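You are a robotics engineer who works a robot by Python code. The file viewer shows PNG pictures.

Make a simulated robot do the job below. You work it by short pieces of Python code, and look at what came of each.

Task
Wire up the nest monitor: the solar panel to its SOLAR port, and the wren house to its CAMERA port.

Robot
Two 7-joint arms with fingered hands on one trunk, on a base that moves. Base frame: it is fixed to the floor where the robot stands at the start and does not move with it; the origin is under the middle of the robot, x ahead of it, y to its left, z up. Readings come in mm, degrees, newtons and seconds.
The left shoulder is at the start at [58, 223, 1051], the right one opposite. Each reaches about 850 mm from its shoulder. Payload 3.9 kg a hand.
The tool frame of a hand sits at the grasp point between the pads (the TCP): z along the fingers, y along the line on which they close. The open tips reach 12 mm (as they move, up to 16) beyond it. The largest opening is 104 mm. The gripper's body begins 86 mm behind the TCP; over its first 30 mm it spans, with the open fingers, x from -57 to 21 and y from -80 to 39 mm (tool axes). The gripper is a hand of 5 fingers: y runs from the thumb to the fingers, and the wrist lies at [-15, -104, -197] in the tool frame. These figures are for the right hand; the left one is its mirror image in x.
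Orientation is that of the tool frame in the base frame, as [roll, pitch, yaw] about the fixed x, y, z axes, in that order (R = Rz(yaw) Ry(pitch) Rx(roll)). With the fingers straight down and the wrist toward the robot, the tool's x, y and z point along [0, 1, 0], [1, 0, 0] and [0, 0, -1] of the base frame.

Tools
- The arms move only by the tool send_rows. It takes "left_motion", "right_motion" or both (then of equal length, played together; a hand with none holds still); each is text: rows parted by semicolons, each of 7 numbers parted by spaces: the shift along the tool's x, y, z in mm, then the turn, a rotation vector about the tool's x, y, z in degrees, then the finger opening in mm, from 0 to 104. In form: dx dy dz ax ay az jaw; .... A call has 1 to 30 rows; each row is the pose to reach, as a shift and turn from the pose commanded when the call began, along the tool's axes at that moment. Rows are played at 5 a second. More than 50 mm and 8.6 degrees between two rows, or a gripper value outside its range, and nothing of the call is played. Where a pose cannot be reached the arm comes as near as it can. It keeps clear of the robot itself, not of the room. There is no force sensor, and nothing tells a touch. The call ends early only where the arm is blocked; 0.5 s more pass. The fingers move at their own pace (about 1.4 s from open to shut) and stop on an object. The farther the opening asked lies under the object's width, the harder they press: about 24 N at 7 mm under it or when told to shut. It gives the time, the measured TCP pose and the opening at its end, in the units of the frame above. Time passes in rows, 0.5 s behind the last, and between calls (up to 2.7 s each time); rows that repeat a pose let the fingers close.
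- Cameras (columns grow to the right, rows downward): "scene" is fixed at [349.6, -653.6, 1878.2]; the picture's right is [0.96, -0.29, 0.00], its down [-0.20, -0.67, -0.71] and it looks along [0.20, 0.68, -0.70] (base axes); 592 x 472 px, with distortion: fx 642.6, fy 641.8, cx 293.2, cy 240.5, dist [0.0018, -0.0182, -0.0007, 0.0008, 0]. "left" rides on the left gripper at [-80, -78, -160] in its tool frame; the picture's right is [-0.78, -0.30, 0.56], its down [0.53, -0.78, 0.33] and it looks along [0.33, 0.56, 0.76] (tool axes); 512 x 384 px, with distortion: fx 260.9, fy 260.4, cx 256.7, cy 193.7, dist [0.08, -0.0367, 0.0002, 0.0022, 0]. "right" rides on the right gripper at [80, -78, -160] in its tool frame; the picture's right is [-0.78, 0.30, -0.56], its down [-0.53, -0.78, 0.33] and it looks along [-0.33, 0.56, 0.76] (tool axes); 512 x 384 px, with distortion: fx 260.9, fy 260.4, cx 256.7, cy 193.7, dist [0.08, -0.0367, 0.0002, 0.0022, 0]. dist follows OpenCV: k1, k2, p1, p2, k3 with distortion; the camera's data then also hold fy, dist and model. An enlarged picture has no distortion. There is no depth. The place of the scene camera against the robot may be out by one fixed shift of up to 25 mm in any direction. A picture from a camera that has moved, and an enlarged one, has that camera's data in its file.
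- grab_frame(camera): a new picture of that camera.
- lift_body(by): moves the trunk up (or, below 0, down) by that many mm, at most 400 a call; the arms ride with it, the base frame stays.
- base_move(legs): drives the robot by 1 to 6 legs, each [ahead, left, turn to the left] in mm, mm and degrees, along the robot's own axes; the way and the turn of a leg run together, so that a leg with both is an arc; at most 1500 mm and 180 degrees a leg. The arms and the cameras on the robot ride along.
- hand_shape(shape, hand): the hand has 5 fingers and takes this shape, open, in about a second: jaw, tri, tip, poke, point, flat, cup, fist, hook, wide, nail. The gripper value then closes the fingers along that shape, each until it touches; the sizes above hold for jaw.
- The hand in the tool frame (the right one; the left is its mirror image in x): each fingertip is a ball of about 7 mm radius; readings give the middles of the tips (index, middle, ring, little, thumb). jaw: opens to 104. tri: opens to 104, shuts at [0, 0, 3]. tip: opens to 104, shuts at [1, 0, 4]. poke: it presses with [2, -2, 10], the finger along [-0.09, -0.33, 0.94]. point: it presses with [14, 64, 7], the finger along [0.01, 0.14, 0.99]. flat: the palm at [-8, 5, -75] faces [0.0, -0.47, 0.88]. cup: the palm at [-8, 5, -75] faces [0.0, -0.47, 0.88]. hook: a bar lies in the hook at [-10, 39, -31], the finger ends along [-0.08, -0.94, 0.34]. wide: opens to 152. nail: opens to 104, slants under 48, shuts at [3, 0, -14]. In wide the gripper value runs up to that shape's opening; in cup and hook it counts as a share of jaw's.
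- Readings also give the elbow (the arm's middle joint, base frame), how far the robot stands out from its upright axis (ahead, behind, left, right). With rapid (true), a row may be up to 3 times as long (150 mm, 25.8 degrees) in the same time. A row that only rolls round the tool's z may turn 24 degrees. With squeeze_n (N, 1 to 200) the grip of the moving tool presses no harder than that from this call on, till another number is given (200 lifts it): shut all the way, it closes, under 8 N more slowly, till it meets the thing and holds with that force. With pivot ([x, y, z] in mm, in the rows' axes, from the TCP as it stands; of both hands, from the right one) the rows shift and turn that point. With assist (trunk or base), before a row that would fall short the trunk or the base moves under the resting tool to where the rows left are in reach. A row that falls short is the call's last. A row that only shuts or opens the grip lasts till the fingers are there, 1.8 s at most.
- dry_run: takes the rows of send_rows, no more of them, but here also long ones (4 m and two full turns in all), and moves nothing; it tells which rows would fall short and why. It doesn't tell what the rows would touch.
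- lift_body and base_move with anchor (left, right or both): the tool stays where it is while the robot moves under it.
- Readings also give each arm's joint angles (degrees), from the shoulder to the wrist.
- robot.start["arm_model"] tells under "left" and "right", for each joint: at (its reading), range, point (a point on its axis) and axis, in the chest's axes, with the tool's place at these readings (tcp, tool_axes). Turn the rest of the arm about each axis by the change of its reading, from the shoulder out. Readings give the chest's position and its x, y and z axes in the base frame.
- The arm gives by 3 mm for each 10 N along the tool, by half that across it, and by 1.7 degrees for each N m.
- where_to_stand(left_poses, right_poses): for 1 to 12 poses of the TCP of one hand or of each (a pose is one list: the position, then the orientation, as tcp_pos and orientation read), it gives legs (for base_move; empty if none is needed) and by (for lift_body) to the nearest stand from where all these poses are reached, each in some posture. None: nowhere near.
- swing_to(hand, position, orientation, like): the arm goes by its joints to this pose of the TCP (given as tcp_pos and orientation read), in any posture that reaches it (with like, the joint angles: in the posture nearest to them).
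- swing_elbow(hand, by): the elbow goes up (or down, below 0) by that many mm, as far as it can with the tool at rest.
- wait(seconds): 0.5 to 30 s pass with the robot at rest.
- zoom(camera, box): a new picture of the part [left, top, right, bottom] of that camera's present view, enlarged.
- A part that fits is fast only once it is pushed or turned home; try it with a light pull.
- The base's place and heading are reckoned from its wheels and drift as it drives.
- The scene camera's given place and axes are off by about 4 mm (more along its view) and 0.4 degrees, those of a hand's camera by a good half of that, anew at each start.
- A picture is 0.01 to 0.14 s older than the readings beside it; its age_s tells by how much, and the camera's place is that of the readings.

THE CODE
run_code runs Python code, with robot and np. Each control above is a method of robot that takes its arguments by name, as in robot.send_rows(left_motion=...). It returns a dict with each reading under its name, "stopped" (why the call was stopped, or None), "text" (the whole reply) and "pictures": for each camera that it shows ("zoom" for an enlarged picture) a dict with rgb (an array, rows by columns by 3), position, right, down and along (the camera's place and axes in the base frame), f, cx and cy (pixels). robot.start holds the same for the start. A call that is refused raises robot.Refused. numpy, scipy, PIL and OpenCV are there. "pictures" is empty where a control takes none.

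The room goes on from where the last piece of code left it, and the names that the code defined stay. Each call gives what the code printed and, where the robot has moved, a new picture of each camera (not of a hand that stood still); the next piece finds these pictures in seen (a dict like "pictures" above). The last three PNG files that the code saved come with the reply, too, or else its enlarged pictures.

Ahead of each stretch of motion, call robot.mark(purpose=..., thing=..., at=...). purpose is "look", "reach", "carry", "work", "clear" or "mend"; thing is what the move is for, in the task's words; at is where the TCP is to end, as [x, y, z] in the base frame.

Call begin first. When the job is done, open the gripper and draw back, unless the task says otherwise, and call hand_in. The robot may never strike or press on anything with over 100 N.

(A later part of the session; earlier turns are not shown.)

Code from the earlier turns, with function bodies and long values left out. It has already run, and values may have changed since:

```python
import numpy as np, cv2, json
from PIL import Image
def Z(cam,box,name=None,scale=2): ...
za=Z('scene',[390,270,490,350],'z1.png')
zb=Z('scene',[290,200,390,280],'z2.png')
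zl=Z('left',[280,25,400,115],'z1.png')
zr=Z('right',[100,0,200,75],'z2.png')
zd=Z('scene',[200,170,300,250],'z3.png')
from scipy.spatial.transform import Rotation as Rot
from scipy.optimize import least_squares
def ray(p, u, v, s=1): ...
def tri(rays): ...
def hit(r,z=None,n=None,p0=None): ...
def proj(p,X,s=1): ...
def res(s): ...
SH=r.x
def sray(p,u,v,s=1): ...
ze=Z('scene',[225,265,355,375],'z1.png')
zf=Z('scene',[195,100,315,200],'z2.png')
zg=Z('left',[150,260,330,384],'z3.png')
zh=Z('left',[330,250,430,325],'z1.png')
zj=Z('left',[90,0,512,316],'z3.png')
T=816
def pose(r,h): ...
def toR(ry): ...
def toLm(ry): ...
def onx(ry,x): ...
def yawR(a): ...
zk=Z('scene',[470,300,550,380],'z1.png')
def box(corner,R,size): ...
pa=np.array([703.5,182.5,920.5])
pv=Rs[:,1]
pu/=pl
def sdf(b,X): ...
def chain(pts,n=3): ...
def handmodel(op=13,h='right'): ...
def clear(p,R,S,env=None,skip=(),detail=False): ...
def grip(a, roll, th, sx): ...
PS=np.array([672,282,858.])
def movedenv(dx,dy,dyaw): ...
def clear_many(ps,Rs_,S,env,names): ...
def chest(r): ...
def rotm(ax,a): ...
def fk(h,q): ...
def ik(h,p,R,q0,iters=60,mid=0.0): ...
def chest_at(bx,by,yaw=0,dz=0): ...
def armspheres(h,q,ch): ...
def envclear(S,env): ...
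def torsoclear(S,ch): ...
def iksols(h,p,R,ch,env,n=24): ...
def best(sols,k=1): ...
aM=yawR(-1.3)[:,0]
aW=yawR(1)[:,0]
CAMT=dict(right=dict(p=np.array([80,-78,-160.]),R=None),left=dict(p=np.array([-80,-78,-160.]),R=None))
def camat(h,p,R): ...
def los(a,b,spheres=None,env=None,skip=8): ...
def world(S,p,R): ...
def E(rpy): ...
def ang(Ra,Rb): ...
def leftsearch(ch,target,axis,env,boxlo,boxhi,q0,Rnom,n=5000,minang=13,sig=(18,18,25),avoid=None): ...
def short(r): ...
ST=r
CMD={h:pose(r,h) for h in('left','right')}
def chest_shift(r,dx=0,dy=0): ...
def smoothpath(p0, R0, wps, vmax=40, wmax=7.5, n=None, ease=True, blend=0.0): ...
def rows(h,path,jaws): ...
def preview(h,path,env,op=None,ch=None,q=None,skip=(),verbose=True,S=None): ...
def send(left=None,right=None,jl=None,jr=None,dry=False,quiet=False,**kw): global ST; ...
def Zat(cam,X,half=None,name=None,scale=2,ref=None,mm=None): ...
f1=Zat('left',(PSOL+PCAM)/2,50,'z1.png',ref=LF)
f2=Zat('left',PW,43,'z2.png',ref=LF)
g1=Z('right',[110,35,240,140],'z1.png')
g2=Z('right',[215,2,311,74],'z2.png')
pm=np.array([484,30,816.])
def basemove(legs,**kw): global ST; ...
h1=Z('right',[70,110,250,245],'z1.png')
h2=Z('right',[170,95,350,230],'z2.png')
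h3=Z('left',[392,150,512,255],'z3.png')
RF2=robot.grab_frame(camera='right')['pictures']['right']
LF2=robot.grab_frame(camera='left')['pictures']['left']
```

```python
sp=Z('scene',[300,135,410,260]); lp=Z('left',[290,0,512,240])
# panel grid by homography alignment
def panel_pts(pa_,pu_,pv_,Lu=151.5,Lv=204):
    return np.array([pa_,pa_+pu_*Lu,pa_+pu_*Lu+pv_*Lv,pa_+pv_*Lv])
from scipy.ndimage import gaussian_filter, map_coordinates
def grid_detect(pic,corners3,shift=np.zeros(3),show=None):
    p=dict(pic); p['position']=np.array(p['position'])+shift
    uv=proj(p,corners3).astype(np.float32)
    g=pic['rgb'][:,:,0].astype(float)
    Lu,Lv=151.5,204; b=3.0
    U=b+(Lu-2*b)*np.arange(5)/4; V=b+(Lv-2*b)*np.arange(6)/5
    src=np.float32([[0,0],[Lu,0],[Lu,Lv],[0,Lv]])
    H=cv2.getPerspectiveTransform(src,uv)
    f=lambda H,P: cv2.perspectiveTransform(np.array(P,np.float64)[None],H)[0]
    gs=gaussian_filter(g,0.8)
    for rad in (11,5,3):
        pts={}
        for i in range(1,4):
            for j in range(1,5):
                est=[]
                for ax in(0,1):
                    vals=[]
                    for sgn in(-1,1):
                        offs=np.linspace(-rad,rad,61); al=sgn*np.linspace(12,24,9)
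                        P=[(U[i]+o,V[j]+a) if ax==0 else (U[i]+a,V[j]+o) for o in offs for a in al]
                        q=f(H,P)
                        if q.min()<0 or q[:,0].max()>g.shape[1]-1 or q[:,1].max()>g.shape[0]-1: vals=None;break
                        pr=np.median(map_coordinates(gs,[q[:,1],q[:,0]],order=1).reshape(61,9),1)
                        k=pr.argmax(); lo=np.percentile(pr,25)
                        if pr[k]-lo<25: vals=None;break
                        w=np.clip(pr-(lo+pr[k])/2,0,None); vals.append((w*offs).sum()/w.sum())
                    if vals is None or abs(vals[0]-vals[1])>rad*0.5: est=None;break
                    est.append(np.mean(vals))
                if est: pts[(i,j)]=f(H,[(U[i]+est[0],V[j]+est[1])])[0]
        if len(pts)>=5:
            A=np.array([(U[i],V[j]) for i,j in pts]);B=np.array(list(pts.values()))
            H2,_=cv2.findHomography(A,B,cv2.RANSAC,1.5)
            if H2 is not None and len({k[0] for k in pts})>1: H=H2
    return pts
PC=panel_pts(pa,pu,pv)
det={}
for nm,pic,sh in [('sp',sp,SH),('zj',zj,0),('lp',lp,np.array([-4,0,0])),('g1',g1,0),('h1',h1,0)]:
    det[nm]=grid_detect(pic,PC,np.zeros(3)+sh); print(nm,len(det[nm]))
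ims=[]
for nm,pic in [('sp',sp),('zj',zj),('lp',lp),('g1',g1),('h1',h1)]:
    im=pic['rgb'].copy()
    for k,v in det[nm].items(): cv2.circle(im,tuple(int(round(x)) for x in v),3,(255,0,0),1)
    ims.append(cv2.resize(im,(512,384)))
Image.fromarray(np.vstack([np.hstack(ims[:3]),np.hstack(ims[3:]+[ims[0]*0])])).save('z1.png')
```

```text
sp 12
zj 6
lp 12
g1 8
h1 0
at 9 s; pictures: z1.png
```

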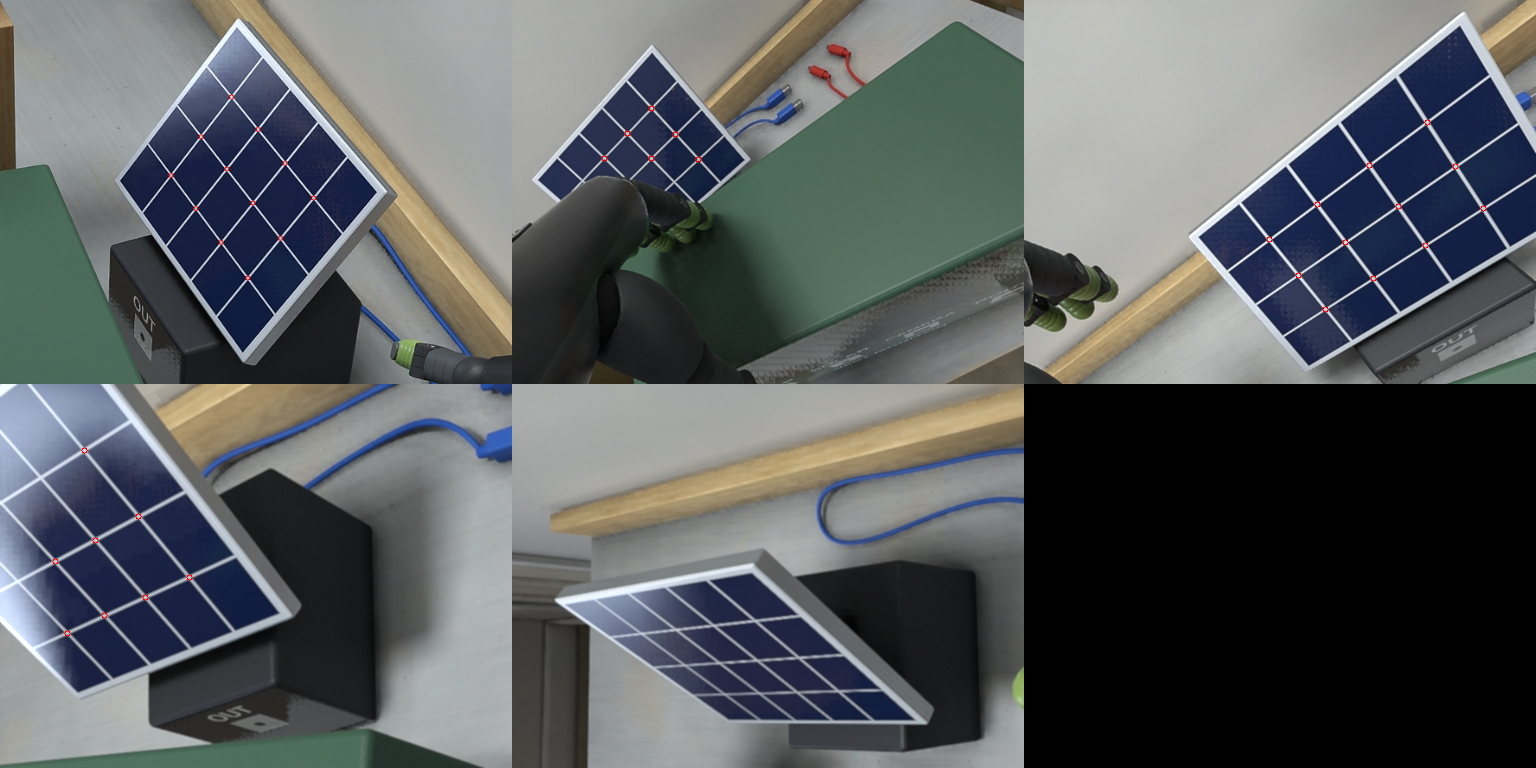

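```python
OBS=[] # (point name, pic, cam, stand, poseid, u, v, sigma_px)
def add(name,pic,cam,stand,pid,uv,s=2,sig=1.2):
    OBS.append((name,pic,cam,stand,pid,(uv[0]+0.5)/s-0.5,(uv[1]+0.5)/s-0.5,sig))
for nm,pic,cam,stand,pid in [('sp',sp,'scene',0,'S'),('zj',zj,'left',0,'L0'),('lp',lp,'left',1,'L2'),('g1',g1,'right',0,'R1')]:
    for k,v in det[nm].items(): add('g%d%d'%k,pic,cam,stand,pid,v,1,0.4)
for k,v in {(3,1):(488,472),(3,2):(405,483),(3,3):(328,492),(3,4):(259,499),(2,1):(577,547),(2,2):(492,553),(2,3):(415,558),(2,4):(346,563),(1,1):(652,612),(1,2):(568,615),(1,3):(492,618),(1,4):(422,621)}.items(): add('g%d%d'%k,h1,'right',1,'R2',v,2,1.2)
SS=('scene',0,'S')
for n,pic,c,uv in [('OUT',zb,SS,(361,532)),('OUT',g1,('right',0,'R1'),(521,680)),('OUT',h3,('left',1,'L2'),(666,504)),
  ('OUTtl',zb,SS,(333,439)),('OUTtl',h3,('left',1,'L2'),(574,526)),('OUTtl',g1,('right',0,'R1'),(462,679)),('OUTbr',zb,SS,(392,627)),('OUTbr',h3,('left',1,'L2'),(751,477)),('OUTbr',g1,('right',0,'R1'),(576,680)),
  ('spotA',za,SS,(623,685)),('spotA',zl,('left',0,'L0'),(649,247)),('spotA',zr,('right',0,'R0'),(495,121)),('spotA',g2,('right',0,'R1'),(765,281)),
  ('spotB',za,SS,(224,393)),('spotB',zl,('left',0,'L0'),(404,608)),('spotB',g2,('right',0,'R1'),(399,599)),
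  ('spotC',za,SS,(427,887)),('spotC',zl,('left',0,'L0'),(925,263)),('spotC',zr,('right',0,'R0'),(499,369)),('spotC',g2,('right',0,'R1'),(898,510)),
  ('spotD',za,SS,(293,905)),('spotD',zr,('right',0,'R0'),(411,416)),('spotD',g2,('right',0,'R1'),(875,643)),
  ('spotE',zl,('left',0,'L0'),(934,82)),('spotE',zr,('right',0,'R0'),(724,376)),
  ('SOL',f1,('left',0,'L1'),(272,502)),('SOL',zh,('left',0,'L0'),(342,496)),('SOL',ze,SS,(237,190)),
  ('WREN',f2,('left',0,'L1'),(500,416)),('WREN',zg,('left',0,'L0'),(398,698)),('WREN',zd,SS,(246,579)),
  ('Wc',f2,('left',0,'L1'),(694,182)),('Wc',zg,('left',0,'L0'),(475,636)),('Wc',zd,SS,(303,627)),
  ('B1boot',za,SS,(228,186)),('B1boot',zl,('left',0,'L0'),(200,660)),('B1boot',g2,('right',0,'R1'),(222,548)),('B1boot',h2,('right',1,'R2'),(569,396)),
  ('B2boot',za,SS,(431,139)),('B2boot',zl,('left',0,'L0'),(133,553)),('B2boot',g2,('right',0,'R1'),(234,353)),('B2boot',h2,('right',1,'R2'),(576,280)),
  ('R1tip',za,SS,(686,486)),('R1tip',zl,('left',0,'L0'),(440,276)),('R1tip',g2,('right',0,'R1'),(599,174)),('R1tip',h2,('right',1,'R2'),(814,234)),
  ('R2tip',za,SS,(840,632)),('R2tip',zl,('left',0,'L0'),(569,126)),('R2tip',g2,('right',0,'R1'),(780,47)),('R2tip',h2,('right',1,'R2'),(932,188)),
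  ('R1boot',za,SS,(489,590)),('R1boot',zl,('left',0,'L0'),(592,332)),('R1boot',zr,('right',0,'R0'),(347,42)),('R1boot',g2,('right',0,'R1'),(644,385)),
  ('R2boot',za,SS,(643,742)),('R2boot',zl,('left',0,'L0'),(732,177)),('R2boot',zr,('right',0,'R0'),(572,180)),('R2boot',g2,('right',0,'R1'),(830,268))]:
    add(n,pic,*c,uv,2,2.2 if('boot' in n or 'tip' in n) else 1.2)
def campose(pic): return np.array(pic['position'],float),np.stack([pic['right'],pic['down'],pic['along']],1)
def rv(v): 
    a=np.linalg.norm(v); return rotm(v/a,np.radians(a)) if a>1e-12 else np.eye(3)
def truecam(pic,cam,stand,pid,par):
    c,C=campose(pic)
    if cam=='scene': return c+par['scene'][:3], C@rv(par['scene'][3:])
    m=par[cam]; c=c+C@m[:3]; C=C@rv(m[3:])
    if pid in par: c=c+par[pid][:3]; C=rv(par[pid][3:])@C
    k='st%d'%stand
    if k in par:
        d=par[k]; Q=rv(np.array([0,0,d[2]])); o=np.array([750,150,0.]); c=o+Q@(c-o)+[d[0],d[1],0]; C=Q@C
    return c,C
def BA(OBS,fixedpts={},verbose=True,init=None):
    pri=dict(scene=np.r_[20,20,20,.4,.4,.4],left=np.r_[2,2,2.5,.25,.25,.25],right=np.r_[2,2,2.5,.25,.25,.25])
    for o in OBS:
        if o[2]!='scene':
            pri[o[4]]=np.r_[.7,.7,.7,.1,.1,.1]
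            if o[3]>0: pri['st%d'%o[3]]=np.r_[8,8,.5]
    keys=list(pri); idx={};n=0
    for k in keys: idx[k]=slice(n,n+len(pri[k])); n+=len(pri[k])
    sig=np.concatenate([pri[k] for k in keys]); names=sorted({o[0] for o in OBS})
    x0=np.zeros(n); x0[idx['scene']][:3]=SH
    def unpack(x): return {k:x[idx[k]] for k in keys}
    nrm=[]
    for o in OBS:
        _,d=ray(o[1],o[5],o[6]); C=campose(o[1])[1]; dc=C.T@d; nrm.append(dc/dc[2])
    def solve(par):
        cache={}; cams=[]
        for o in OBS:
            if o[4] not in cache: cache[o[4]]=truecam(o[1],o[2],o[3],o[4],par)
            cams.append(cache[o[4]])
        X={}; res=np.zeros((len(OBS),2))
        for nme in names:
            ii=[i for i,o in enumerate(OBS) if o[0]==nme]; Xn=None
            for it in range(2):
                A=[];b=[]
                for i in ii:
                    c,C=cams[i]; w=OBS[i][1]['f']/OBS[i][7]/(600 if Xn is None else (Xn-c)@C[:,2])
                    for k in(0,1):
                        a=(C[:,k]-nrm[i][k]*C[:,2])*w; A.append(a); b.append(a@c)
                A=np.array(A);b=np.array(b); Xn=np.linalg.solve(A.T@A,A.T@b)
            X[nme]=Xn; res[ii]=(A@Xn-b).reshape(-1,2)
        return X,res
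    def fun(x):
        X,res=solve(unpack(x)); return np.r_[res.ravel(),x/sig]
    s=least_squares(fun,x0,loss='soft_l1',f_scale=2,x_scale=sig,max_nfev=15)
    par=unpack(s.x); X,res=solve(par)
    if verbose:
        for k in keys: print(k,par[k].round(2).tolist())
        print('rms',np.sqrt((res**2).mean()),[(OBS[i][0],OBS[i][4],res[i].round(1).tolist()) for i in range(len(OBS)) if np.abs(res[i]).max()>2.5])
    return par,X
PAR,XW=BA(OBS)
for k,v in XW.items(): print(k,v)
```

```text
scene [-19.4, -5.21, -7.64, -0.4, -0.17, 0.03]
left [0.07, -1.78, 1.17, 0.11, 0.13, 0.07]
right [-0.32, 0.09, -1.67, -0.08, 0.06, -0.02]
L0 [0.17, -0.17, -0.53, -0.03, -0.01, -0.0]
L2 [0.0, -0.12, 0.58, -0.01, 0.01, -0.02]
st1 [-2.68, -2.71, 0.04]
R1 [-0.11, -0.18, -0.39, -0.04, 0.07, 0.0]
R2 [-0.02, 0.1, 0.33, -0.0, -0.03, 0.01]
R0 [-0.01, 0.21, 0.06, 0.03, -0.0, 0.04]
L1 [-0.01, 0.17, -0.05, 0.03, 0.01, -0.0]
rms 0.2979642886136113 []
B1boot [822.3 139.2 828.8]
B2boot [861.9 138.5 829.2]
OUT [665.8 274.6 867. ]
OUTbr [667.7 260.8 855.4]
OUTtl [664.9 288.6 878.4]
R1boot [828.5  41.9 827.3]
R1tip [872.5  54.8 825.9]
R2boot [839.4   5.  826.7]
R2tip [883.2  17.6 826.2]
SOL [486.3 200.9 866.8]
WREN [473.4 419.9 866.5]
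Wc [474.9 360.1 907.6]
g11 [715.1 222.5 959.7]
g12 [711.1 260.2 959.9]
g13 [707.  297.9 960. ]
g14 [703.  335.7 960.2]
g21 [735.3 224.6 988.6]
g22 [731.3 262.3 988.7]
g23 [727.2 300.  988.8]
g24 [723.2 337.8 989. ]
g31 [ 755.4  226.7 1017.4]
g32 [ 751.4  264.4 1017.4]
g33 [ 747.3  302.1 1017.6]
g34 [ 743.3  339.9 1017.7]
spotA [845.5  21.8 820.3]
spotB [805.8 100.4 820.7]
spotC [795.   -7.8 820.8]
spotD [772.1  -4.6 820.7]
spotE [831.9 -32.1 820.4]
at 9 s; pictures: none, as the robot has not moved
```

```python
np.set_printoptions(precision=2,suppress=True,linewidth=170)
for h,c in(('right',RF2),('left',LF2)):
    p,R=pose(ST,h); cc,C=campose(c); print(h,R.T@(cc-p),np.degrees(Rot.from_matrix(CAMT[h]['R'].T@R.T@C).as_rotvec()))
STAND=1
def W2B(X,stand=None):   # true world -> reckoned frame of a stand
    k='st%d'%(STAND if stand is None else stand)
    if k not in PAR: return np.array(X,float)
    d=PAR[k]; Q=rv(np.array([0,0,d[2]])); o=np.array([750,150,0.]); return o+(np.array(X)-o-[d[0],d[1],0])@Q
def fix(pic,cam,stand=None,pid=None):
    # calibrated picture in the present reckoned frame
    c,C=truecam(pic,cam,STAND if stand is None else stand,pid,PAR)
    k='st%d'%STAND; Q=rv(np.array([0,0,PAR[k][2]])) if k in PAR else np.eye(3)
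    C=Q.T@C; d=dict(pic); d.update(position=W2B(c),right=C[:,0],down=C[:,1],along=C[:,2]); return d
T=820.5
def F(pic,cam,stand,pid=None): return fix(pic,cam,stand,pid)
Ze,Zb,Zd,Zk,Za,Zf=[F(z,'scene',0) for z in(ze,zb,zd,zk,za,zf)]
H1=F(h1,'right',1,'R2');H2=F(h2,'right',1,'R2');H3=F(h3,'left',1,'L2');G1=F(g1,'right',0,'R1');G2=F(g2,'right',0,'R1');F1=F(f1,'left',0,'L1');F2=F(f2,'left',0,'L1');Zj=F(zj,'left',0,'L0');Zl=F(zl,'left',0,'L0');Zg=F(zg,'left',0,'L0')
print('mon',hit(ray(Ze,412,882,2),T),hit(ray(Ze,922,770,2),T),tri([ray(Ze,956,198,2),ray(Zj,890,42,2)]),hit(ray(F1,0,746,2),T),hit(ray(F1,1020,296,2),T),hit(ray(H3,595,685,2),T+198),hit(ray(H3,1020,522,2),T+198))
print('sbase',hit(ray(Zb,493,908,2),T),hit(ray(Zb,1108,712,2),T),hit(ray(H1,937,710,2),T),hit(ray(H1,926,375,2),T),hit(ray(H3,382,714,2),T),hit(ray(H3,1017,392,2),T),tri([ray(H1,787,735,2),ray(Zb,505,596,2),ray(G1,548,601,2)]))
print('panel',tri([ray(H1,830,680,2),ray(Zb,727,627,2),ray(G1,585,463,2)]),tri([ray(H1,845,652,2),ray(Zb,768,641,2),ray(G1,603,441,2)]))
print('wren',hit(ray(F2,947,303,2),T),hit(ray(F2,358,594,2),T),hit(ray(Zd,333,936,2),T))
print('rail',hit(ray(Zk,567,808,2),T),hit(ray(H2,1020,82,2),T),hit(ray(H2,0,300,2),T),hit(ray(Za,535,0,2),T))
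print('edge',hit(ray(Ze,0,220,2),T),hit(ray(Ze,297,950,2),T),hit(ray(F2,810,765,2),T))
cab=[(569,396),(520,345),(440,316),(350,328),(260,358),(180,390),(110,402),(65,372),(57,325),(85,288),(160,270),(300,245),(430,219),(510,222),(555,243),(576,280)]
BP=np.array([hit(ray(H2,*c,2),T+3) for c in cab]); print(BP.round().tolist(),np.linalg.norm(np.diff(BP,axis=0),axis=1).sum())
for k in('OUT','SOL','WREN','g11','g14','g31','R1tip','R1boot','R2tip','R2boot','B1boot','B2boot'): print(k,W2B(XW[k]))
```

```text
right [  80.26  -77.6  -159.75] [-0.05  0.11 -0.2 ]
left [ -80.36  -78.04 -158.41] [ 0.2   0.05 -0.15]
mon [485.39  33.63 820.5 ] [604.22  29.57 820.5 ] (array([ 603.15,   28.37, 1020.13]), [0.4, 0.4]) [492.24 255.76 820.5 ] [487.75 112.16 820.5 ] [ 610.71  304.95 1018.5 ] [ 610.73  265.4  1018.5 ]
sbase [677.1 221.  820.5] [804.82 234.74 820.5 ] [676.31 221.68 820.5 ] [803.74 235.43 820.5 ] [665.07 336.11 820.5 ] [676.37 219.26 820.5 ] (array([675.83, 220.11, 904.4 ]), [0.6, 0.3, 0.5])
panel (array([700.65, 179.79, 929.02]), [0.1, 0.3, 0.3]) (array([708.69, 180.08, 922.87]), [0.2, 0.3, 0.2])
wren [480.07 365.77 820.5 ] [477.03 482.76 820.5 ] [478.14 368.65 820.5 ]
rail [925.44 -99.98 820.5 ] [915.85  -3.18 820.5 ] [879.09 460.63 820.5 ] [902.36 173.86 820.5 ]
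edge [437.6  250.45 820.5 ] [456.42  23.72 820.5 ] [423.77 412.63 820.5 ]
[[826.0, 146.0, 824.0], [844.0, 167.0, 824.0], [857.0, 203.0, 824.0], [855.0, 246.0, 824.0], [845.0, 292.0, 824.0], [833.0, 336.0, 824.0], [829.0, 379.0, 824.0], [843.0, 409.0, 824.0], [865.0, 416.0, 824.0], [880.0, 399.0, 824.0], [885.0, 352.0, 824.0], [889.0, 274.0, 824.0], [894.0, 210.0, 824.0], [889.0, 174.0, 824.0], [880.0, 155.0, 824.0], [866.0, 145.0, 824.0]] 587.9962510190342
OUT [668.61 277.37 866.98]
SOL [488.99 203.74 866.81]
WREN [476.31 422.8  866.46]
g11 [717.86 225.24 959.74]
g14 [705.78 338.4  960.16]
g31 [ 758.17  229.39 1017.36]
R1tip [875.1   57.4  825.86]
R1boot [831.13  44.58 827.26]
R2tip [885.82  20.22 826.2 ]
R2boot [842.02   7.66 826.72]
B1boot [824.92 141.85 828.83]
B2boot [864.6  141.16 829.18]
at 9 s; pictures: none, as the robot has not moved
```

```python
np.set_printoptions(precision=1,suppress=True,linewidth=170)
Rs=yawR(6.1); aS=Rs[:,0]; PS=W2B(XW['OUT']); pv=Rs[:,1]
pu=W2B(XW['g31'])-W2B(XW['g11']); pu-=(pu@pv)*pv; pu/=np.linalg.norm(pu); Rp=np.stack([pu,pv,np.cross(pu,pv)],1); nin=-Rp[:,2]
pa=np.array([700.65,179.8,929.0])
ENV0=dict(monitor=box([485,31,T],yawR(-1.5),[120.5,280,200]),
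 sbase=box(np.array([PS[0],PS[1],T])-59*pv,Rs,[131,118,87]),
 panel=box(pa-Rp[:,2]*10.5,Rp,[150,200,10.5]),
 wren=box([477.7,364,T],yawR(1.4),[134,122,271]),
 roof=box([446,353,1052],yawR(1.4),[148,158,23]),
 table=box([470.5,-148,T-25],yawR(4.6),[481,960,25]),
 rail=box([925.4,-100,T],yawR(4.7),[20,930,50]),
 wall=box([967,-300,0],yawR(4.6),[100,1200,2400]),
 teal=box([474,-172,T-22]-yawR(4.5)@np.array([0,700,0]),yawR(4.5),[470,700,26]),
 bricks=box([660,-420,T+4],yawR(4.5),[190,240,72]))
C0=ENV0['sbase']['c'].copy(); print(C0,(W2B(XW['g11'])-pa)@Rp)
GRID0={k:W2B(v) for k,v in XW.items() if k[0]=='g'}
def handmodel(op=13,h='right'):
    t=(op-13)/90; tt=1-(1-min(max(t,0),1))**1
    I=(1-t)*np.array([(11,28,-78,12),(8,33,-35,10),(4,25,-9,8),(1,13,4,7)])+t*np.array([(11,28,-78,12),(7,43,-38,10),(4,52,-13,8),(0.4,58,3,7)])
    Th=(1-t)*np.array([(2,-28,-88,17),(0,-24,-62,15),(0,-23,-44,11),(0,-19,-16,9),(0,-13,3,7)])+t*np.array([(2,-28,-88,17),(0,-35,-64,15),(0,-43,-46,11),(0,-55,-19,9),(0,-59,2,7)])
    S=chain(I)+chain(Th)
    S+=chain([(-8,30,-80,11),(-9,26,-33,9.5),(-9,0,-32,8.5),(-9,-4,-48,7)])
    S+=chain([(-28,28,-80,11),(-27,22,-35,9.5),(-26,-3,-39,8.5),(-25,-7,-56,7)])
    S+=chain([(-46,18,-74,12),(-43,15,-34,9),(-40,-6,-42,8),(-36,-8,-62,7)])
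    S+=chain([(9,22,-88,15),(4,-40,-118,20)],4)+chain([(-44,14,-78,14),(-40,-36,-108,18)],4)+chain([(-16,22,-88,16),(-16,-35,-118,24)],3)
    S+=[(-15,-58,-136,37),(-15,-72,-154,40),(-15,-104,-197,58)]
    S+=chain([(20,-72,-156,10),(68,-84,-166,10)])+[(83,-86,-168,22)]
    S=np.array(S,float)
    if h=='left': S[:,0]*=-1
    return S
gam=np.radians(25); zt_=np.cos(gam)*pv-np.sin(gam)*pu; RPIN=np.stack([np.cross(nin,zt_),nin,zt_],1)
PPIN=pa+30*pu+15*pv+5.2*nin-3.5*zt_
path=smoothpath(*CMD['right'],[(PPIN-75*zt_,RPIN),(PPIN-32*zt_,RPIN)],vmax=36,blend=0.8)
q=preview('right',path,ENV0,op=37)
robot.mark(purpose='reach',thing='solar panel',at=PPIN.round().tolist())
r=send(right=path,jr=38)
k1=Zat('right',PPIN-10*zt_,80,'z1.png'); k2=Zat('scene',PPIN,50,'z2.png')
```

```text
[733.7 284.3 864. ] [37.8 43.4 -0.3]
0 [ 728.9   -2.3 1098.8] True [  67.   46.  -44.   97.  -78.   75. -102.] m 40 hand (134.0, 'monitor', [0.0, -25.0, 3.0]) arm (183.0, 'bricks') torso 226.0 elb [ 486. -347. 1080.]
1 [ 732.4   23.2 1075.1] True [  65.   44.  -46.   97.  -82.   71. -101.] m 44 hand (119.1, 'monitor', [0.0, -25.0, 3.0]) arm (167.4, 'bricks') torso 219.1 elb [ 492. -335. 1068.]
2 [ 735.9   48.7 1051.5] True [  64.   41.  -48.   97.  -85.   68. -100.] m 47 hand (110.5, 'monitor', [0.0, -25.0, 3.0]) arm (151.6, 'bricks') torso 211.2 elb [ 499. -322. 1056.]
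3 [ 739.5   74.2 1027.8] True [ 62.  38. -50.  97. -89.  65. -99.] m 47 hand (98.8, 'panel', [1.0, 25.0, 4.0]) arm (135.8, 'bricks') torso 202.3 elb [ 505. -308. 1044.]
4 [ 743.    99.7 1004.2] True [ 61.  34. -52.  95. -92.  62. -99.] m 49 hand (73.4, 'panel', [1.0, 25.0, 4.0]) arm (120.3, 'bricks') torso 192.4 elb [ 511. -291. 1033.]
5 [743.5 126.2 982.8] True [ 60.  31. -55.  94. -96.  60. -98.] m 50 hand (48.8, 'panel', [1.0, 25.0, 4.0]) arm (106.4, 'bricks') torso 182.2 elb [ 516. -274. 1022.]
6 [736.6 155.2 967. ] True [  59.   28.  -57.   94. -100.   57.  -95.] m 50 hand (24.5, 'panel', [1.0, 25.0, 4.0]) arm (80.0, 'monitor') torso 172.4 elb [ 520. -258. 1013.]
7 [732.4 165.9 962.8] True [  59.   27.  -58.   94. -102.   57.  -94.] m 50 hand (16.8, 'panel', [1.0, 25.0, 4.0]) arm (70.3, 'monitor') torso 169.0 elb [ 521. -252. 1010.]
right t 11.1 pos [730.8 163.7 963.5] err [-1.6 -2.2  0.7] ang err [-0.2 -0.1  0.3] open 36.7 q [58.6, 27.2, -57.5, 94.5, -101.7, 57.1, -93.7] elbow [520.5, -255.7, 1009.5]
["right joints allow a turn about the tool's z of: [110.0, -50.0]"]
at 11 s; pictures: scene, right, z1.png, z2.png
```

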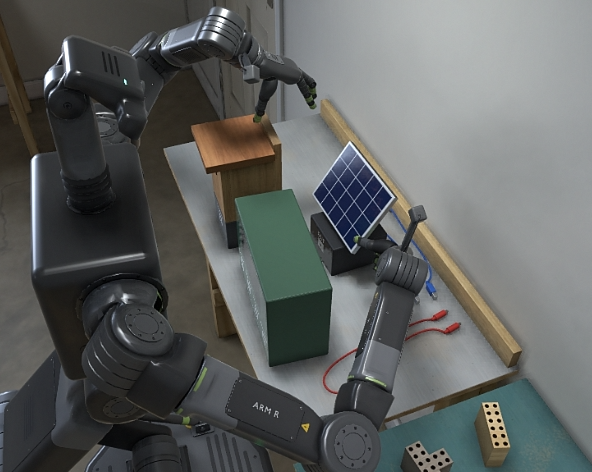

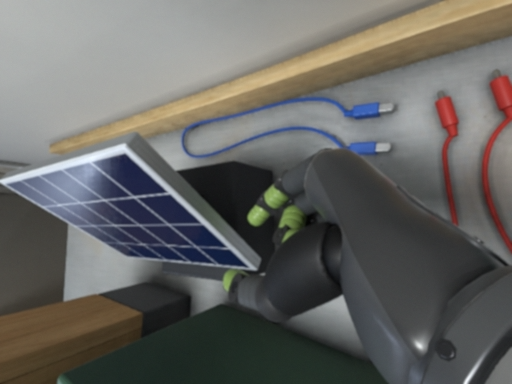

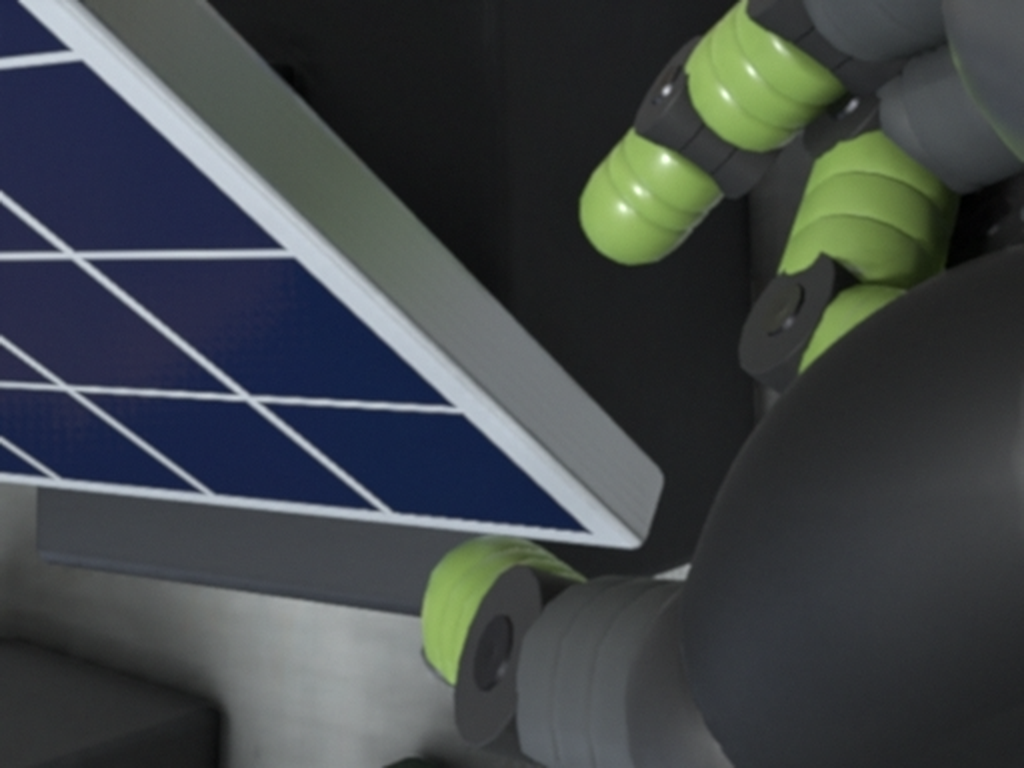

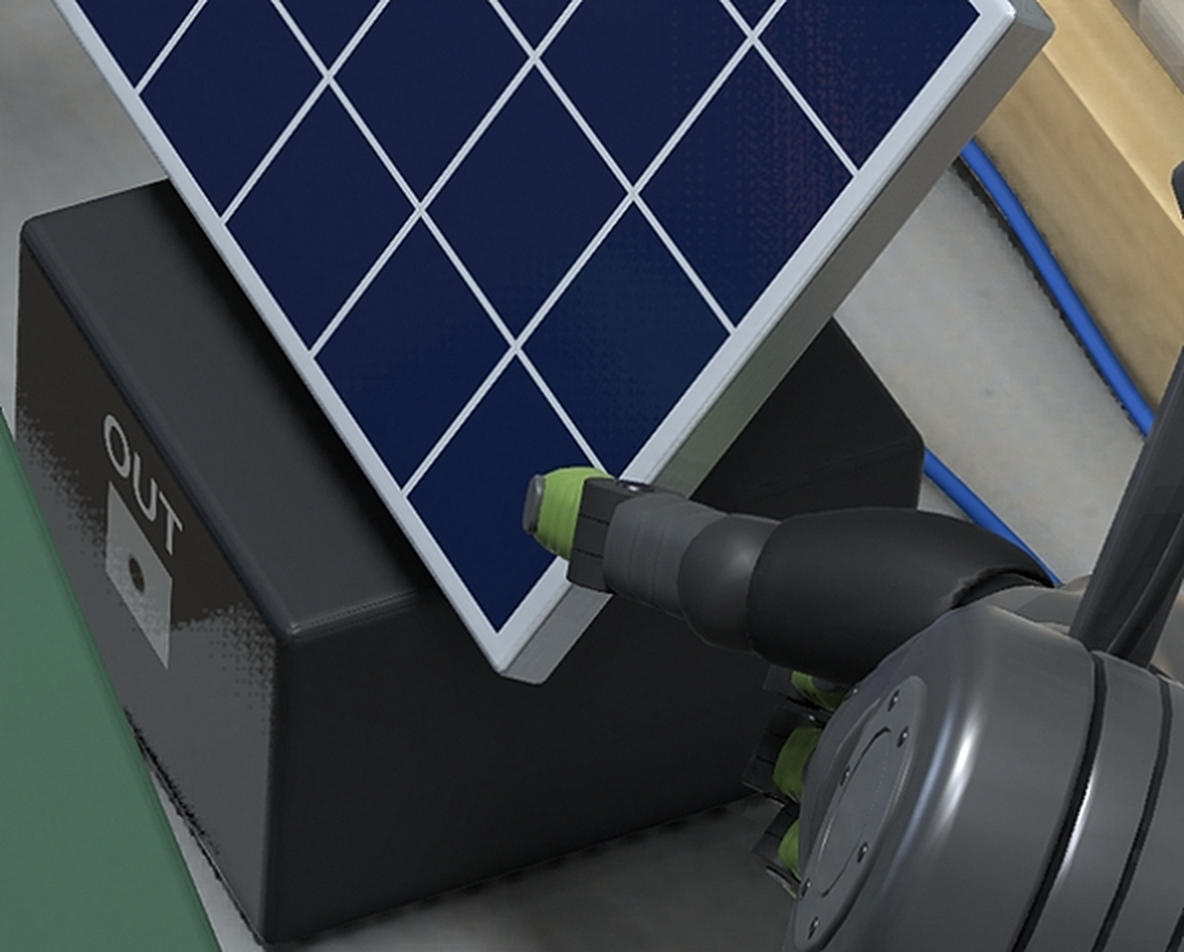

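```python
NOM=dict(right=np.array([80,-78,-160.]),left=np.array([-80,-78,-160.]))
def tcp_from_cam(pic,h):
    c,C=campose(pic); R=C@CAMT[h]['R'].T; return c-R@NOM[h],R
print('cmd',CMD['right'][0],'read',pose(ST,'right')[0],'cam',tcp_from_cam(k1,'right')[0])
K1=fix(k1,'right')
print(proj(K1,[pa,pa+10*nin,GRID0['g11'],GRID0['g21']],2),'seen (640,546),(664,478),(249,399),(76,257)')
p,R=pose(ST,'right'); ft=np.array(ST['right_fingertips']); print(ft,proj(K1,p+ft[[0,4]]@R.T,2))
p,R=tcp_from_cam(k1,'right'); print(proj(K1,p+ft[[0,4]]@R.T,2))
```

```text
cmd [732.4 165.9 962.8] read [730.8 163.7 963.5] cam [730.7 165.7 962.8]
[[648.2 548.6]
 [669.2 481. ]
 [253.5 395.9]
 [ 79.4 252.7]] seen (640,546),(664,478),(249,399),(76,257)
[[  0.4  25.3   4.7]
 [ -8.8  -4.4 -48.2]
 [-24.6  -7.1 -56.2]
 [-36.3  -7.7 -61.9]
 [ -0.1 -26.4   2.9]] [[656.5 191.5]
 [530.  587.9]]
[[646.3 191.4]
 [518.9 583.8]]
at 11 s; pictures: none, as the robot has not moved
```

```python
def panel_pose(guess=(0,0,0),box_=(300,125,440,265)):
    pic=fix(Z('scene',list(box_)),'scene')
    g=np.array(guess,float)
    def f(X,g): return C0+(np.atleast_2d(X)-C0)@yawR(g[2]).T+[g[0],g[1],0]
    for it in range(2):
        pts=grid_detect(pic,f(panel_pts(pa,pu,pv,150,200),g))
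        X=np.array([GRID0['g%d%d'%k] for k in pts]); UV=np.array(list(pts.values()))
        s=least_squares(lambda g:(proj(pic,f(X,g))-UV).ravel(),g,loss='soft_l1'); g=s.x
    print('panel dx,dy,yaw',g.round(2).tolist(),'n',len(pts),'rms px',np.sqrt((s.fun**2).mean()).round(2)); return g
panel_pose()
tgt=PPIN+[1.5,1,0]
path=smoothpath(*CMD['right'],[(tgt,RPIN)],n=3); path+=[path[-1]]
r=send(right=path,jr=[36,32,28,0],squeeze_n=20)
print(r['right_fingertips']); g=panel_pose()
robot.mark(purpose='work',thing='solar panel',at=(tgt+[8,0,0]).round().tolist())
r=send(right=smoothpath(*CMD['right'],[(tgt+[8,0,0],yawR(1.5)@RPIN)],n=3))
print(r['right_fingertips']); g=panel_pose()
k1=Zat('right',tgt,80,'z1.png')
```

```text
panel dx,dy,yaw [0.01, 0.04, -0.03] n 12 rms px 0.04
right t 14.2 pos [722.  193.5 951.4] err [-1.1 -1.4 -0.4] ang err [-0.2  0.   0.1] open 7.9 q [58.1, 23.9, -59.7, 94.3, -105.9, 55.6, -90.2] elbow [524.3, -236.5, 1003.4]
["right joints allow a turn about the tool's z of: [110.0, -50.0]"]
[[0.4, 12.5, 4.5], [-9.5, -4.3, -53.0], [-25.4, -6.6, -60.5], [-35.7, -7.5, -67.3], [0.0, -6.7, 2.5]]
panel dx,dy,yaw [0.01, 0.04, -0.03] n 12 rms px 0.04
right t 15.2 pos [727.  192.5 951.1] err [-4.1 -2.4 -0.7] ang err [-0.6  0.5  0.2] open 6.9 q [58.9, 23.0, -59.5, 91.3, -103.1, 56.5, -94.0] elbow [529.0, -230.9, 1004.7]
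["right joints allow a turn about the tool's z of: [100.0, -50.0]"]
[[3.9, 12.2, 4.0], [-8.3, -3.2, -58.3], [-25.0, -4.6, -66.9], [-36.7, -7.2, -71.2], [1.4, -8.9, 2.4]]
panel dx,dy,yaw [1.27, -0.66, 1.96] n 12 rms px 0.04
at 15 s; pictures: scene, right, z1.png
```

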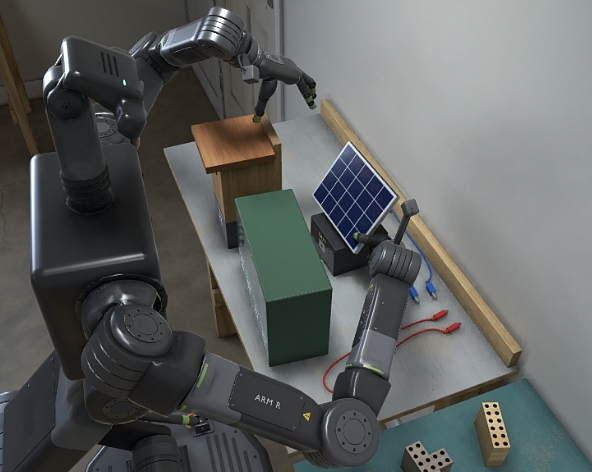

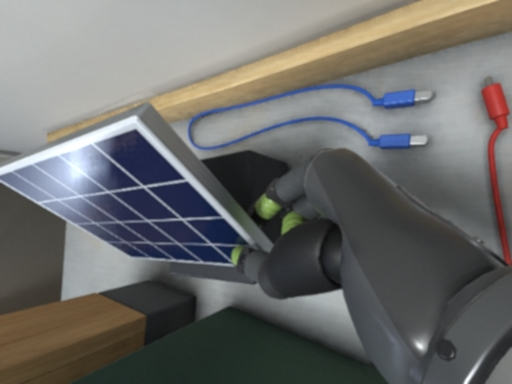

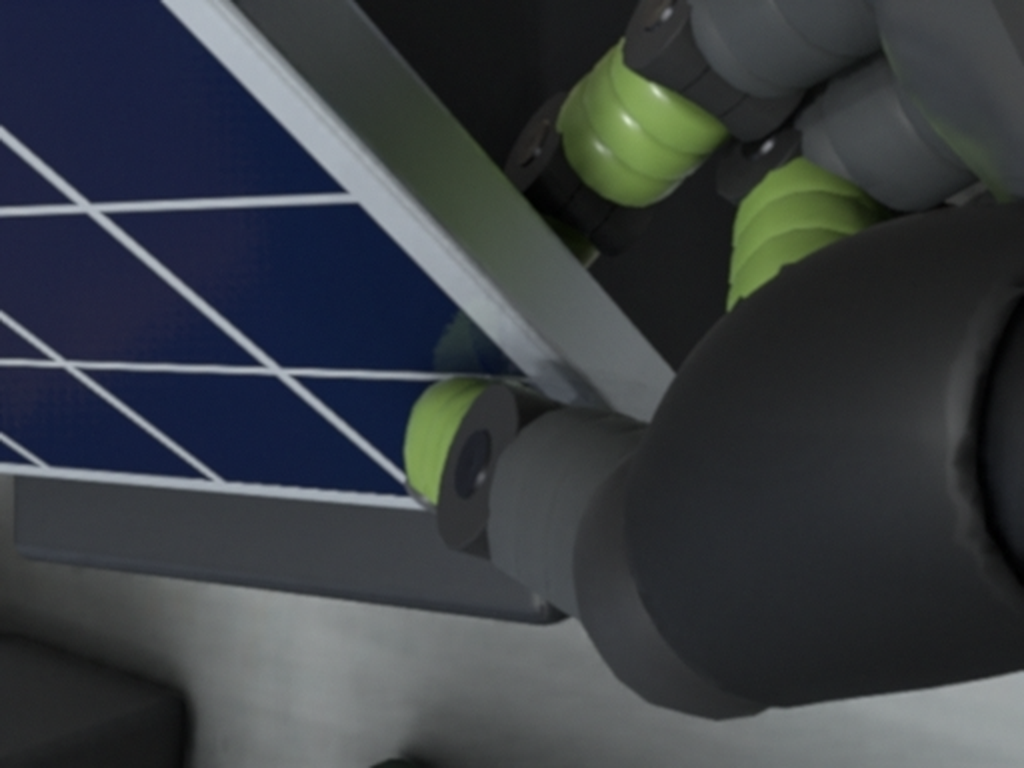

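```python
e1,P1,a1=movedenv(16,0,23)
path=smoothpath(*CMD['right'],[(tgt+[48,4,0],yawR(19)@RPIN)],vmax=6,wmax=3)
q=preview('right',path[::3]+path[-1:],e1,op=10,skip=('panel',))
robot.mark(purpose='work',thing='solar panel',at=path[-1][0].round().tolist())
r=send(right=path)
print(r['right_fingertips']); g=panel_pose((12,-3,18),(300,115,450,270))
```

```text
0 [734.  195.2 951.8] True [  59.   22.  -59.   88. -101.   56.  -97.] m 45 hand (31.5, 'sbase', [1.0, 12.0, 4.0]) arm (57.8, 'monitor') torso 155.3 elb [ 531. -225. 1006.]
1 [751.6 197.  951.8] True [  63.   17.  -59.   76.  -91.   61. -114.] m 40 hand (33.4, 'sbase', [1.0, 12.0, 4.0]) arm (76.5, 'monitor') torso 147.5 elb [ 546. -201. 1018.]
2 [769.1 198.7 951.8] True [  66.   11.  -57.   61.  -84.   68. -129.] m 34 hand (36.0, 'sbase', [1.0, 12.0, 4.0]) arm (79.9, 'wall') torso 136.8 elb [ 561. -168. 1035.]
3 [771.1 198.9 951.8] True [  67.   11.  -57.   59.  -83.   69. -131.] m 34 hand (36.3, 'sbase', [1.0, 12.0, 4.0]) arm (75.0, 'wall') torso 135.2 elb [ 563. -163. 1037.]
right t 17.3 pos [770.7 194.4 951.1] err [-0.4 -4.5 -0.7] ang err [-0.3  0.3  0.2] open 8.4 q [66.4, 10.7, -56.2, 59.8, -83.9, 69.8, -130.4] elbow [561.1, -168.4, 1035.6]
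["right joints allow a turn about the tool's z of: [50.0, -30.0]"]
[[3.6, 9.4, 2.6], [-8.3, -3.2, -58.3], [-25.0, -4.6, -66.9], [-36.7, -7.2, -71.2], [0.2, -10.1, 2.8]]
panel dx,dy,yaw [17.42, -1.35, 18.1] n 12 rms px 0.17
at 17 s; pictures: scene, right, 065_zoom.png
```

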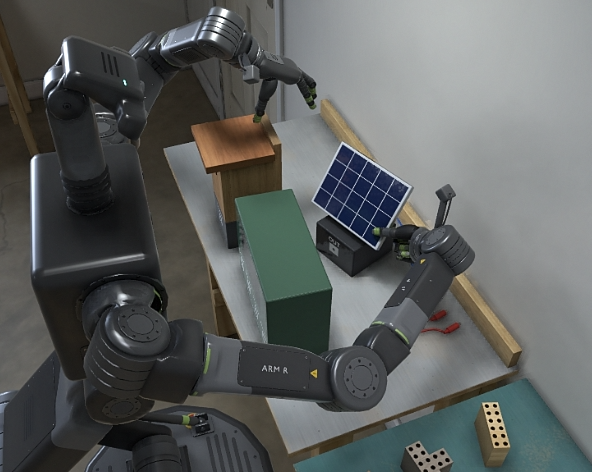

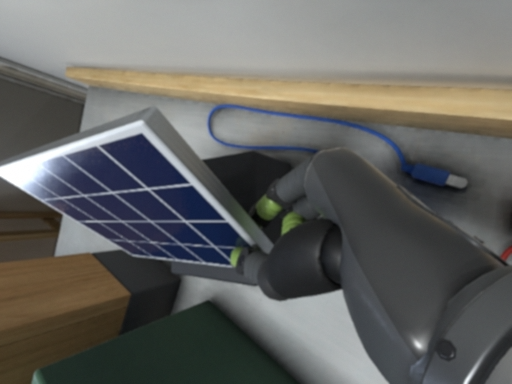

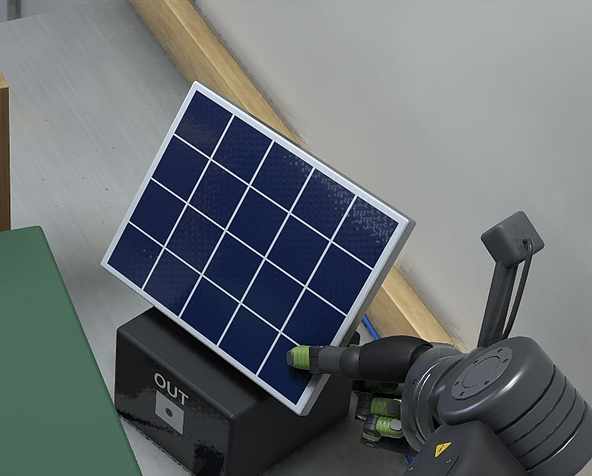

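```python
combos=[(roll,th) for roll in range(30,91,5) for th in range(6,40,2)]
S=handmodel(11); S=S[np.linalg.norm(S[:,:3],axis=1)>20]
for mv in [(17.4,-1.4,18.1),(21,-1,22),(23,-1,24.5)]:
    e,P,a=movedenv(*mv); print(mv,P,a)
    RR_=np.array([grip(a,ro,th,1) for ro,th in combos])
    cm=clear_many(P-a*32-3*RR_[:,:,2],RR_,S,e,['monitor','table']); cs=clear_many(P-a*15-3*RR_[:,:,2],RR_,S,e,['sbase','panel'])
    c=np.minimum(cm,cs); i=np.argsort(-c)[:6]; print('   ',[(combos[j],round(cm[j],1),round(cs[j],1)) for j in i])
    for ro,th in[(60,20),(70,20),(80,20),(70,24)]:
        R=grip(a,ro,th,1); print('     ',ro,th,clear(P-a*32-3*R[:,2],R,S,e),clear(P-a*15-3*R[:,2],R,S,e),[(y['q'].round(),y['env'],y['elbow'].round()) for y in best(iksols('right',P-a*32-3*R[:,2],R,chest(ST),e,10))])
```

```text
(17.4, -1.4, 18.1) [691.4 256.1 867. ] [0.9 0.4 0. ]
    [((85, 16), np.float64(6.5), np.float64(6.4)), ((80, 14), np.float64(8.5), np.float64(6.0)), ((85, 14), np.float64(7.2), np.float64(6.0)), ((70, 12), np.float64(6.2), np.float64(5.0)), ((85, 12), np.float64(7.2), np.float64(5.0)), ((75, 12), np.float64(10.4), np.float64(5.0))]
      60 20 (-21.9, 'monitor', [-15.0, -104.0, -197.0]) (-10.7, 'monitor', [-15.0, -104.0, -197.0]) [(array([  71.,   15.,  -86.,   97., -113.,   65.,  -17.]), (-21.5, 'monitor'), array([ 566., -184., 1052.]))]
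      70 20 (-21.5, 'monitor', [-15.0, -104.0, -197.0]) (-6.4, 'monitor', [-15.0, -104.0, -197.0]) [(array([ 114.,   -5., -147.,   96.,   34.,    7., -115.]), (-21.7, 'monitor'), array([ 573.,  -78., 1274.]))]
      80 20 (-11.0, 'monitor', [-15.0, -104.0, -197.0]) (4.3, 'monitor', [-15.0, -104.0, -197.0]) [(array([ 109.,   -1., -147.,   94.,   56.,   14., -141.]), (-11.0, 'monitor'), array([ 584., -104., 1246.]))]
      70 24 (-35.5, 'monitor', [-15.0, -104.0, -197.0]) (-20.4, 'monitor', [-15.0, -104.0, -197.0]) [(array([  59.,   18.,  -75.,   99., -118.,   62.,  -20.]), (-45.8, 'monitor'), array([ 533., -201.,  996.]))]
(21, -1, 22) [697.  252.5 867. ] [0.9 0.5 0. ]
    [((85, 20), np.float64(7.2), np.float64(7.1)), ((80, 20), np.float64(8.0), np.float64(7.1)), ((80, 18), np.float64(10.9), np.float64(6.8)), ((85, 18), np.float64(7.2), np.float64(6.8)), ((75, 18), np.float64(8.9), np.float64(6.8)), ((85, 22), np.float64(6.5), np.float64(7.4))]
      60 20 (-10.4, 'monitor', [-15.0, -104.0, -197.0]) (2.2, 'monitor', [-15.0, -104.0, -197.0]) [(array([  77.,   15.,  -93.,   95., -105.,   58.,  -23.]), (-10.1, 'monitor'), array([ 575., -188., 1083.]))]
      70 20 (-4.3, 'monitor', [-15.0, -104.0, -197.0]) (7.1, 'sbase', [3.0, 20.0, -5.0]) [(array([ 113.,   -4., -147.,   93.,   21.,   12., -107.]), (-4.3, 'monitor'), array([ 576.,  -87., 1268.]))]
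      80 20 (8.0, 'monitor', [-15.0, -104.0, -197.0]) (7.1, 'sbase', [3.0, 20.0, -5.0]) [(array([ 106.,    3., -143.,   90., -154.,  -17.,   62.]), (7.1, 'monitor'), array([ 588., -125., 1230.]))]
      70 24 (-18.2, 'monitor', [-15.0, -104.0, -197.0]) (-3.5, 'monitor', [-15.0, -104.0, -197.0]) [(array([  80.,   19., -101.,   96.,  -99.,   42.,  -20.]), (-18.2, 'monitor'), array([ 574., -208., 1098.]))]
(23, -1, 24.5) [700.4 250.  867. ] [0.9 0.5 0. ]
    [((80, 22), np.float64(10.8), np.float64(7.4)), ((85, 22), np.float64(7.2), np.float64(7.4)), ((85, 24), np.float64(7.1), np.float64(7.7)), ((80, 20), np.float64(10.9), np.float64(7.1)), ((75, 20), np.float64(13.6), np.float64(7.1)), ((85, 20), np.float64(7.2), np.float64(7.1))]
      60 20 (-2.0, 'monitor', [-15.0, -104.0, -197.0]) (7.1, 'sbase', [3.0, 20.0, -5.0]) [(array([ 113.,   -2., -140.,   93.,  -46.,   16.,  -47.]), (-1.8, 'monitor'), array([ 577.,  -93., 1269.]))]
      70 20 (6.8, 'monitor', [-15.0, -104.0, -197.0]) (7.1, 'sbase', [3.0, 20.0, -5.0]) [(array([ 73.,  19., -89.,  91., -95.,  52., -36.]), (-2.6, 'monitor'), array([ 564., -207., 1062.]))]
      80 20 (10.9, 'table', [8.0, 33.0, -35.0]) (7.1, 'sbase', [3.0, 20.0, -5.0]) [(array([  89.,   17., -116.,   88.,  -54.,   28.,  -59.]), (14.6, 'monitor'), array([ 583., -198., 1139.]))]
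      70 24 (-7.1, 'monitor', [-15.0, -104.0, -197.0]) (7.3, 'monitor', [-15.0, -104.0, -197.0]) [(array([ 110.,    2., -141.,   94.,  163.,   -9.,  105.]), (-7.1, 'monitor'), array([ 583., -117., 1250.]))]
at 17 s; pictures: none, as the robot has not moved
```

```python
e1,P1,a1=movedenv(23,-1,24)
path=smoothpath(*CMD['right'],[(tgt+[63,4,0],yawR(23)@RPIN)],vmax=6,wmax=3)
q=preview('right',path[-1:],e1,op=10,skip=('panel','sbase'))
robot.mark(purpose='work',thing='solar panel',at=path[-1][0].round().tolist())
r=send(right=path)
print(r['right_fingertips']); g=panel_pose((23,-1,24),(300,115,450,270))
```

```text
0 [786.1 198.9 951.8] True [  70.    5.  -55.   46.  -81.   74. -140.] m 28 hand (46.5, 'wall', [-15.0, -104.0, -197.0]) arm (46.8, 'wall') torso 126.2 elb [ 573. -133. 1052.]
right t 18.5 pos [782.  196.8 951.9] err [-4.1 -2.1  0.1] ang err [-0.   0.3  0.3] open 7.3 q [69.6, 5.8, -55.3, 47.4, -81.0, 74.3, -140.1] elbow [569.1, -137.8, 1048.1]
["right joints allow a turn about the tool's z of: [40.0, -20.0]"]
[[4.2, 9.8, 4.1], [-8.3, -3.2, -58.3], [-25.0, -4.6, -66.9], [-36.7, -7.2, -71.2], [3.6, -10.4, 2.5]]
panel dx,dy,yaw [22.5, -1.78, 23.79] n 12 rms px 0.11
at 18 s; pictures: scene, right, 068_zoom.png
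```

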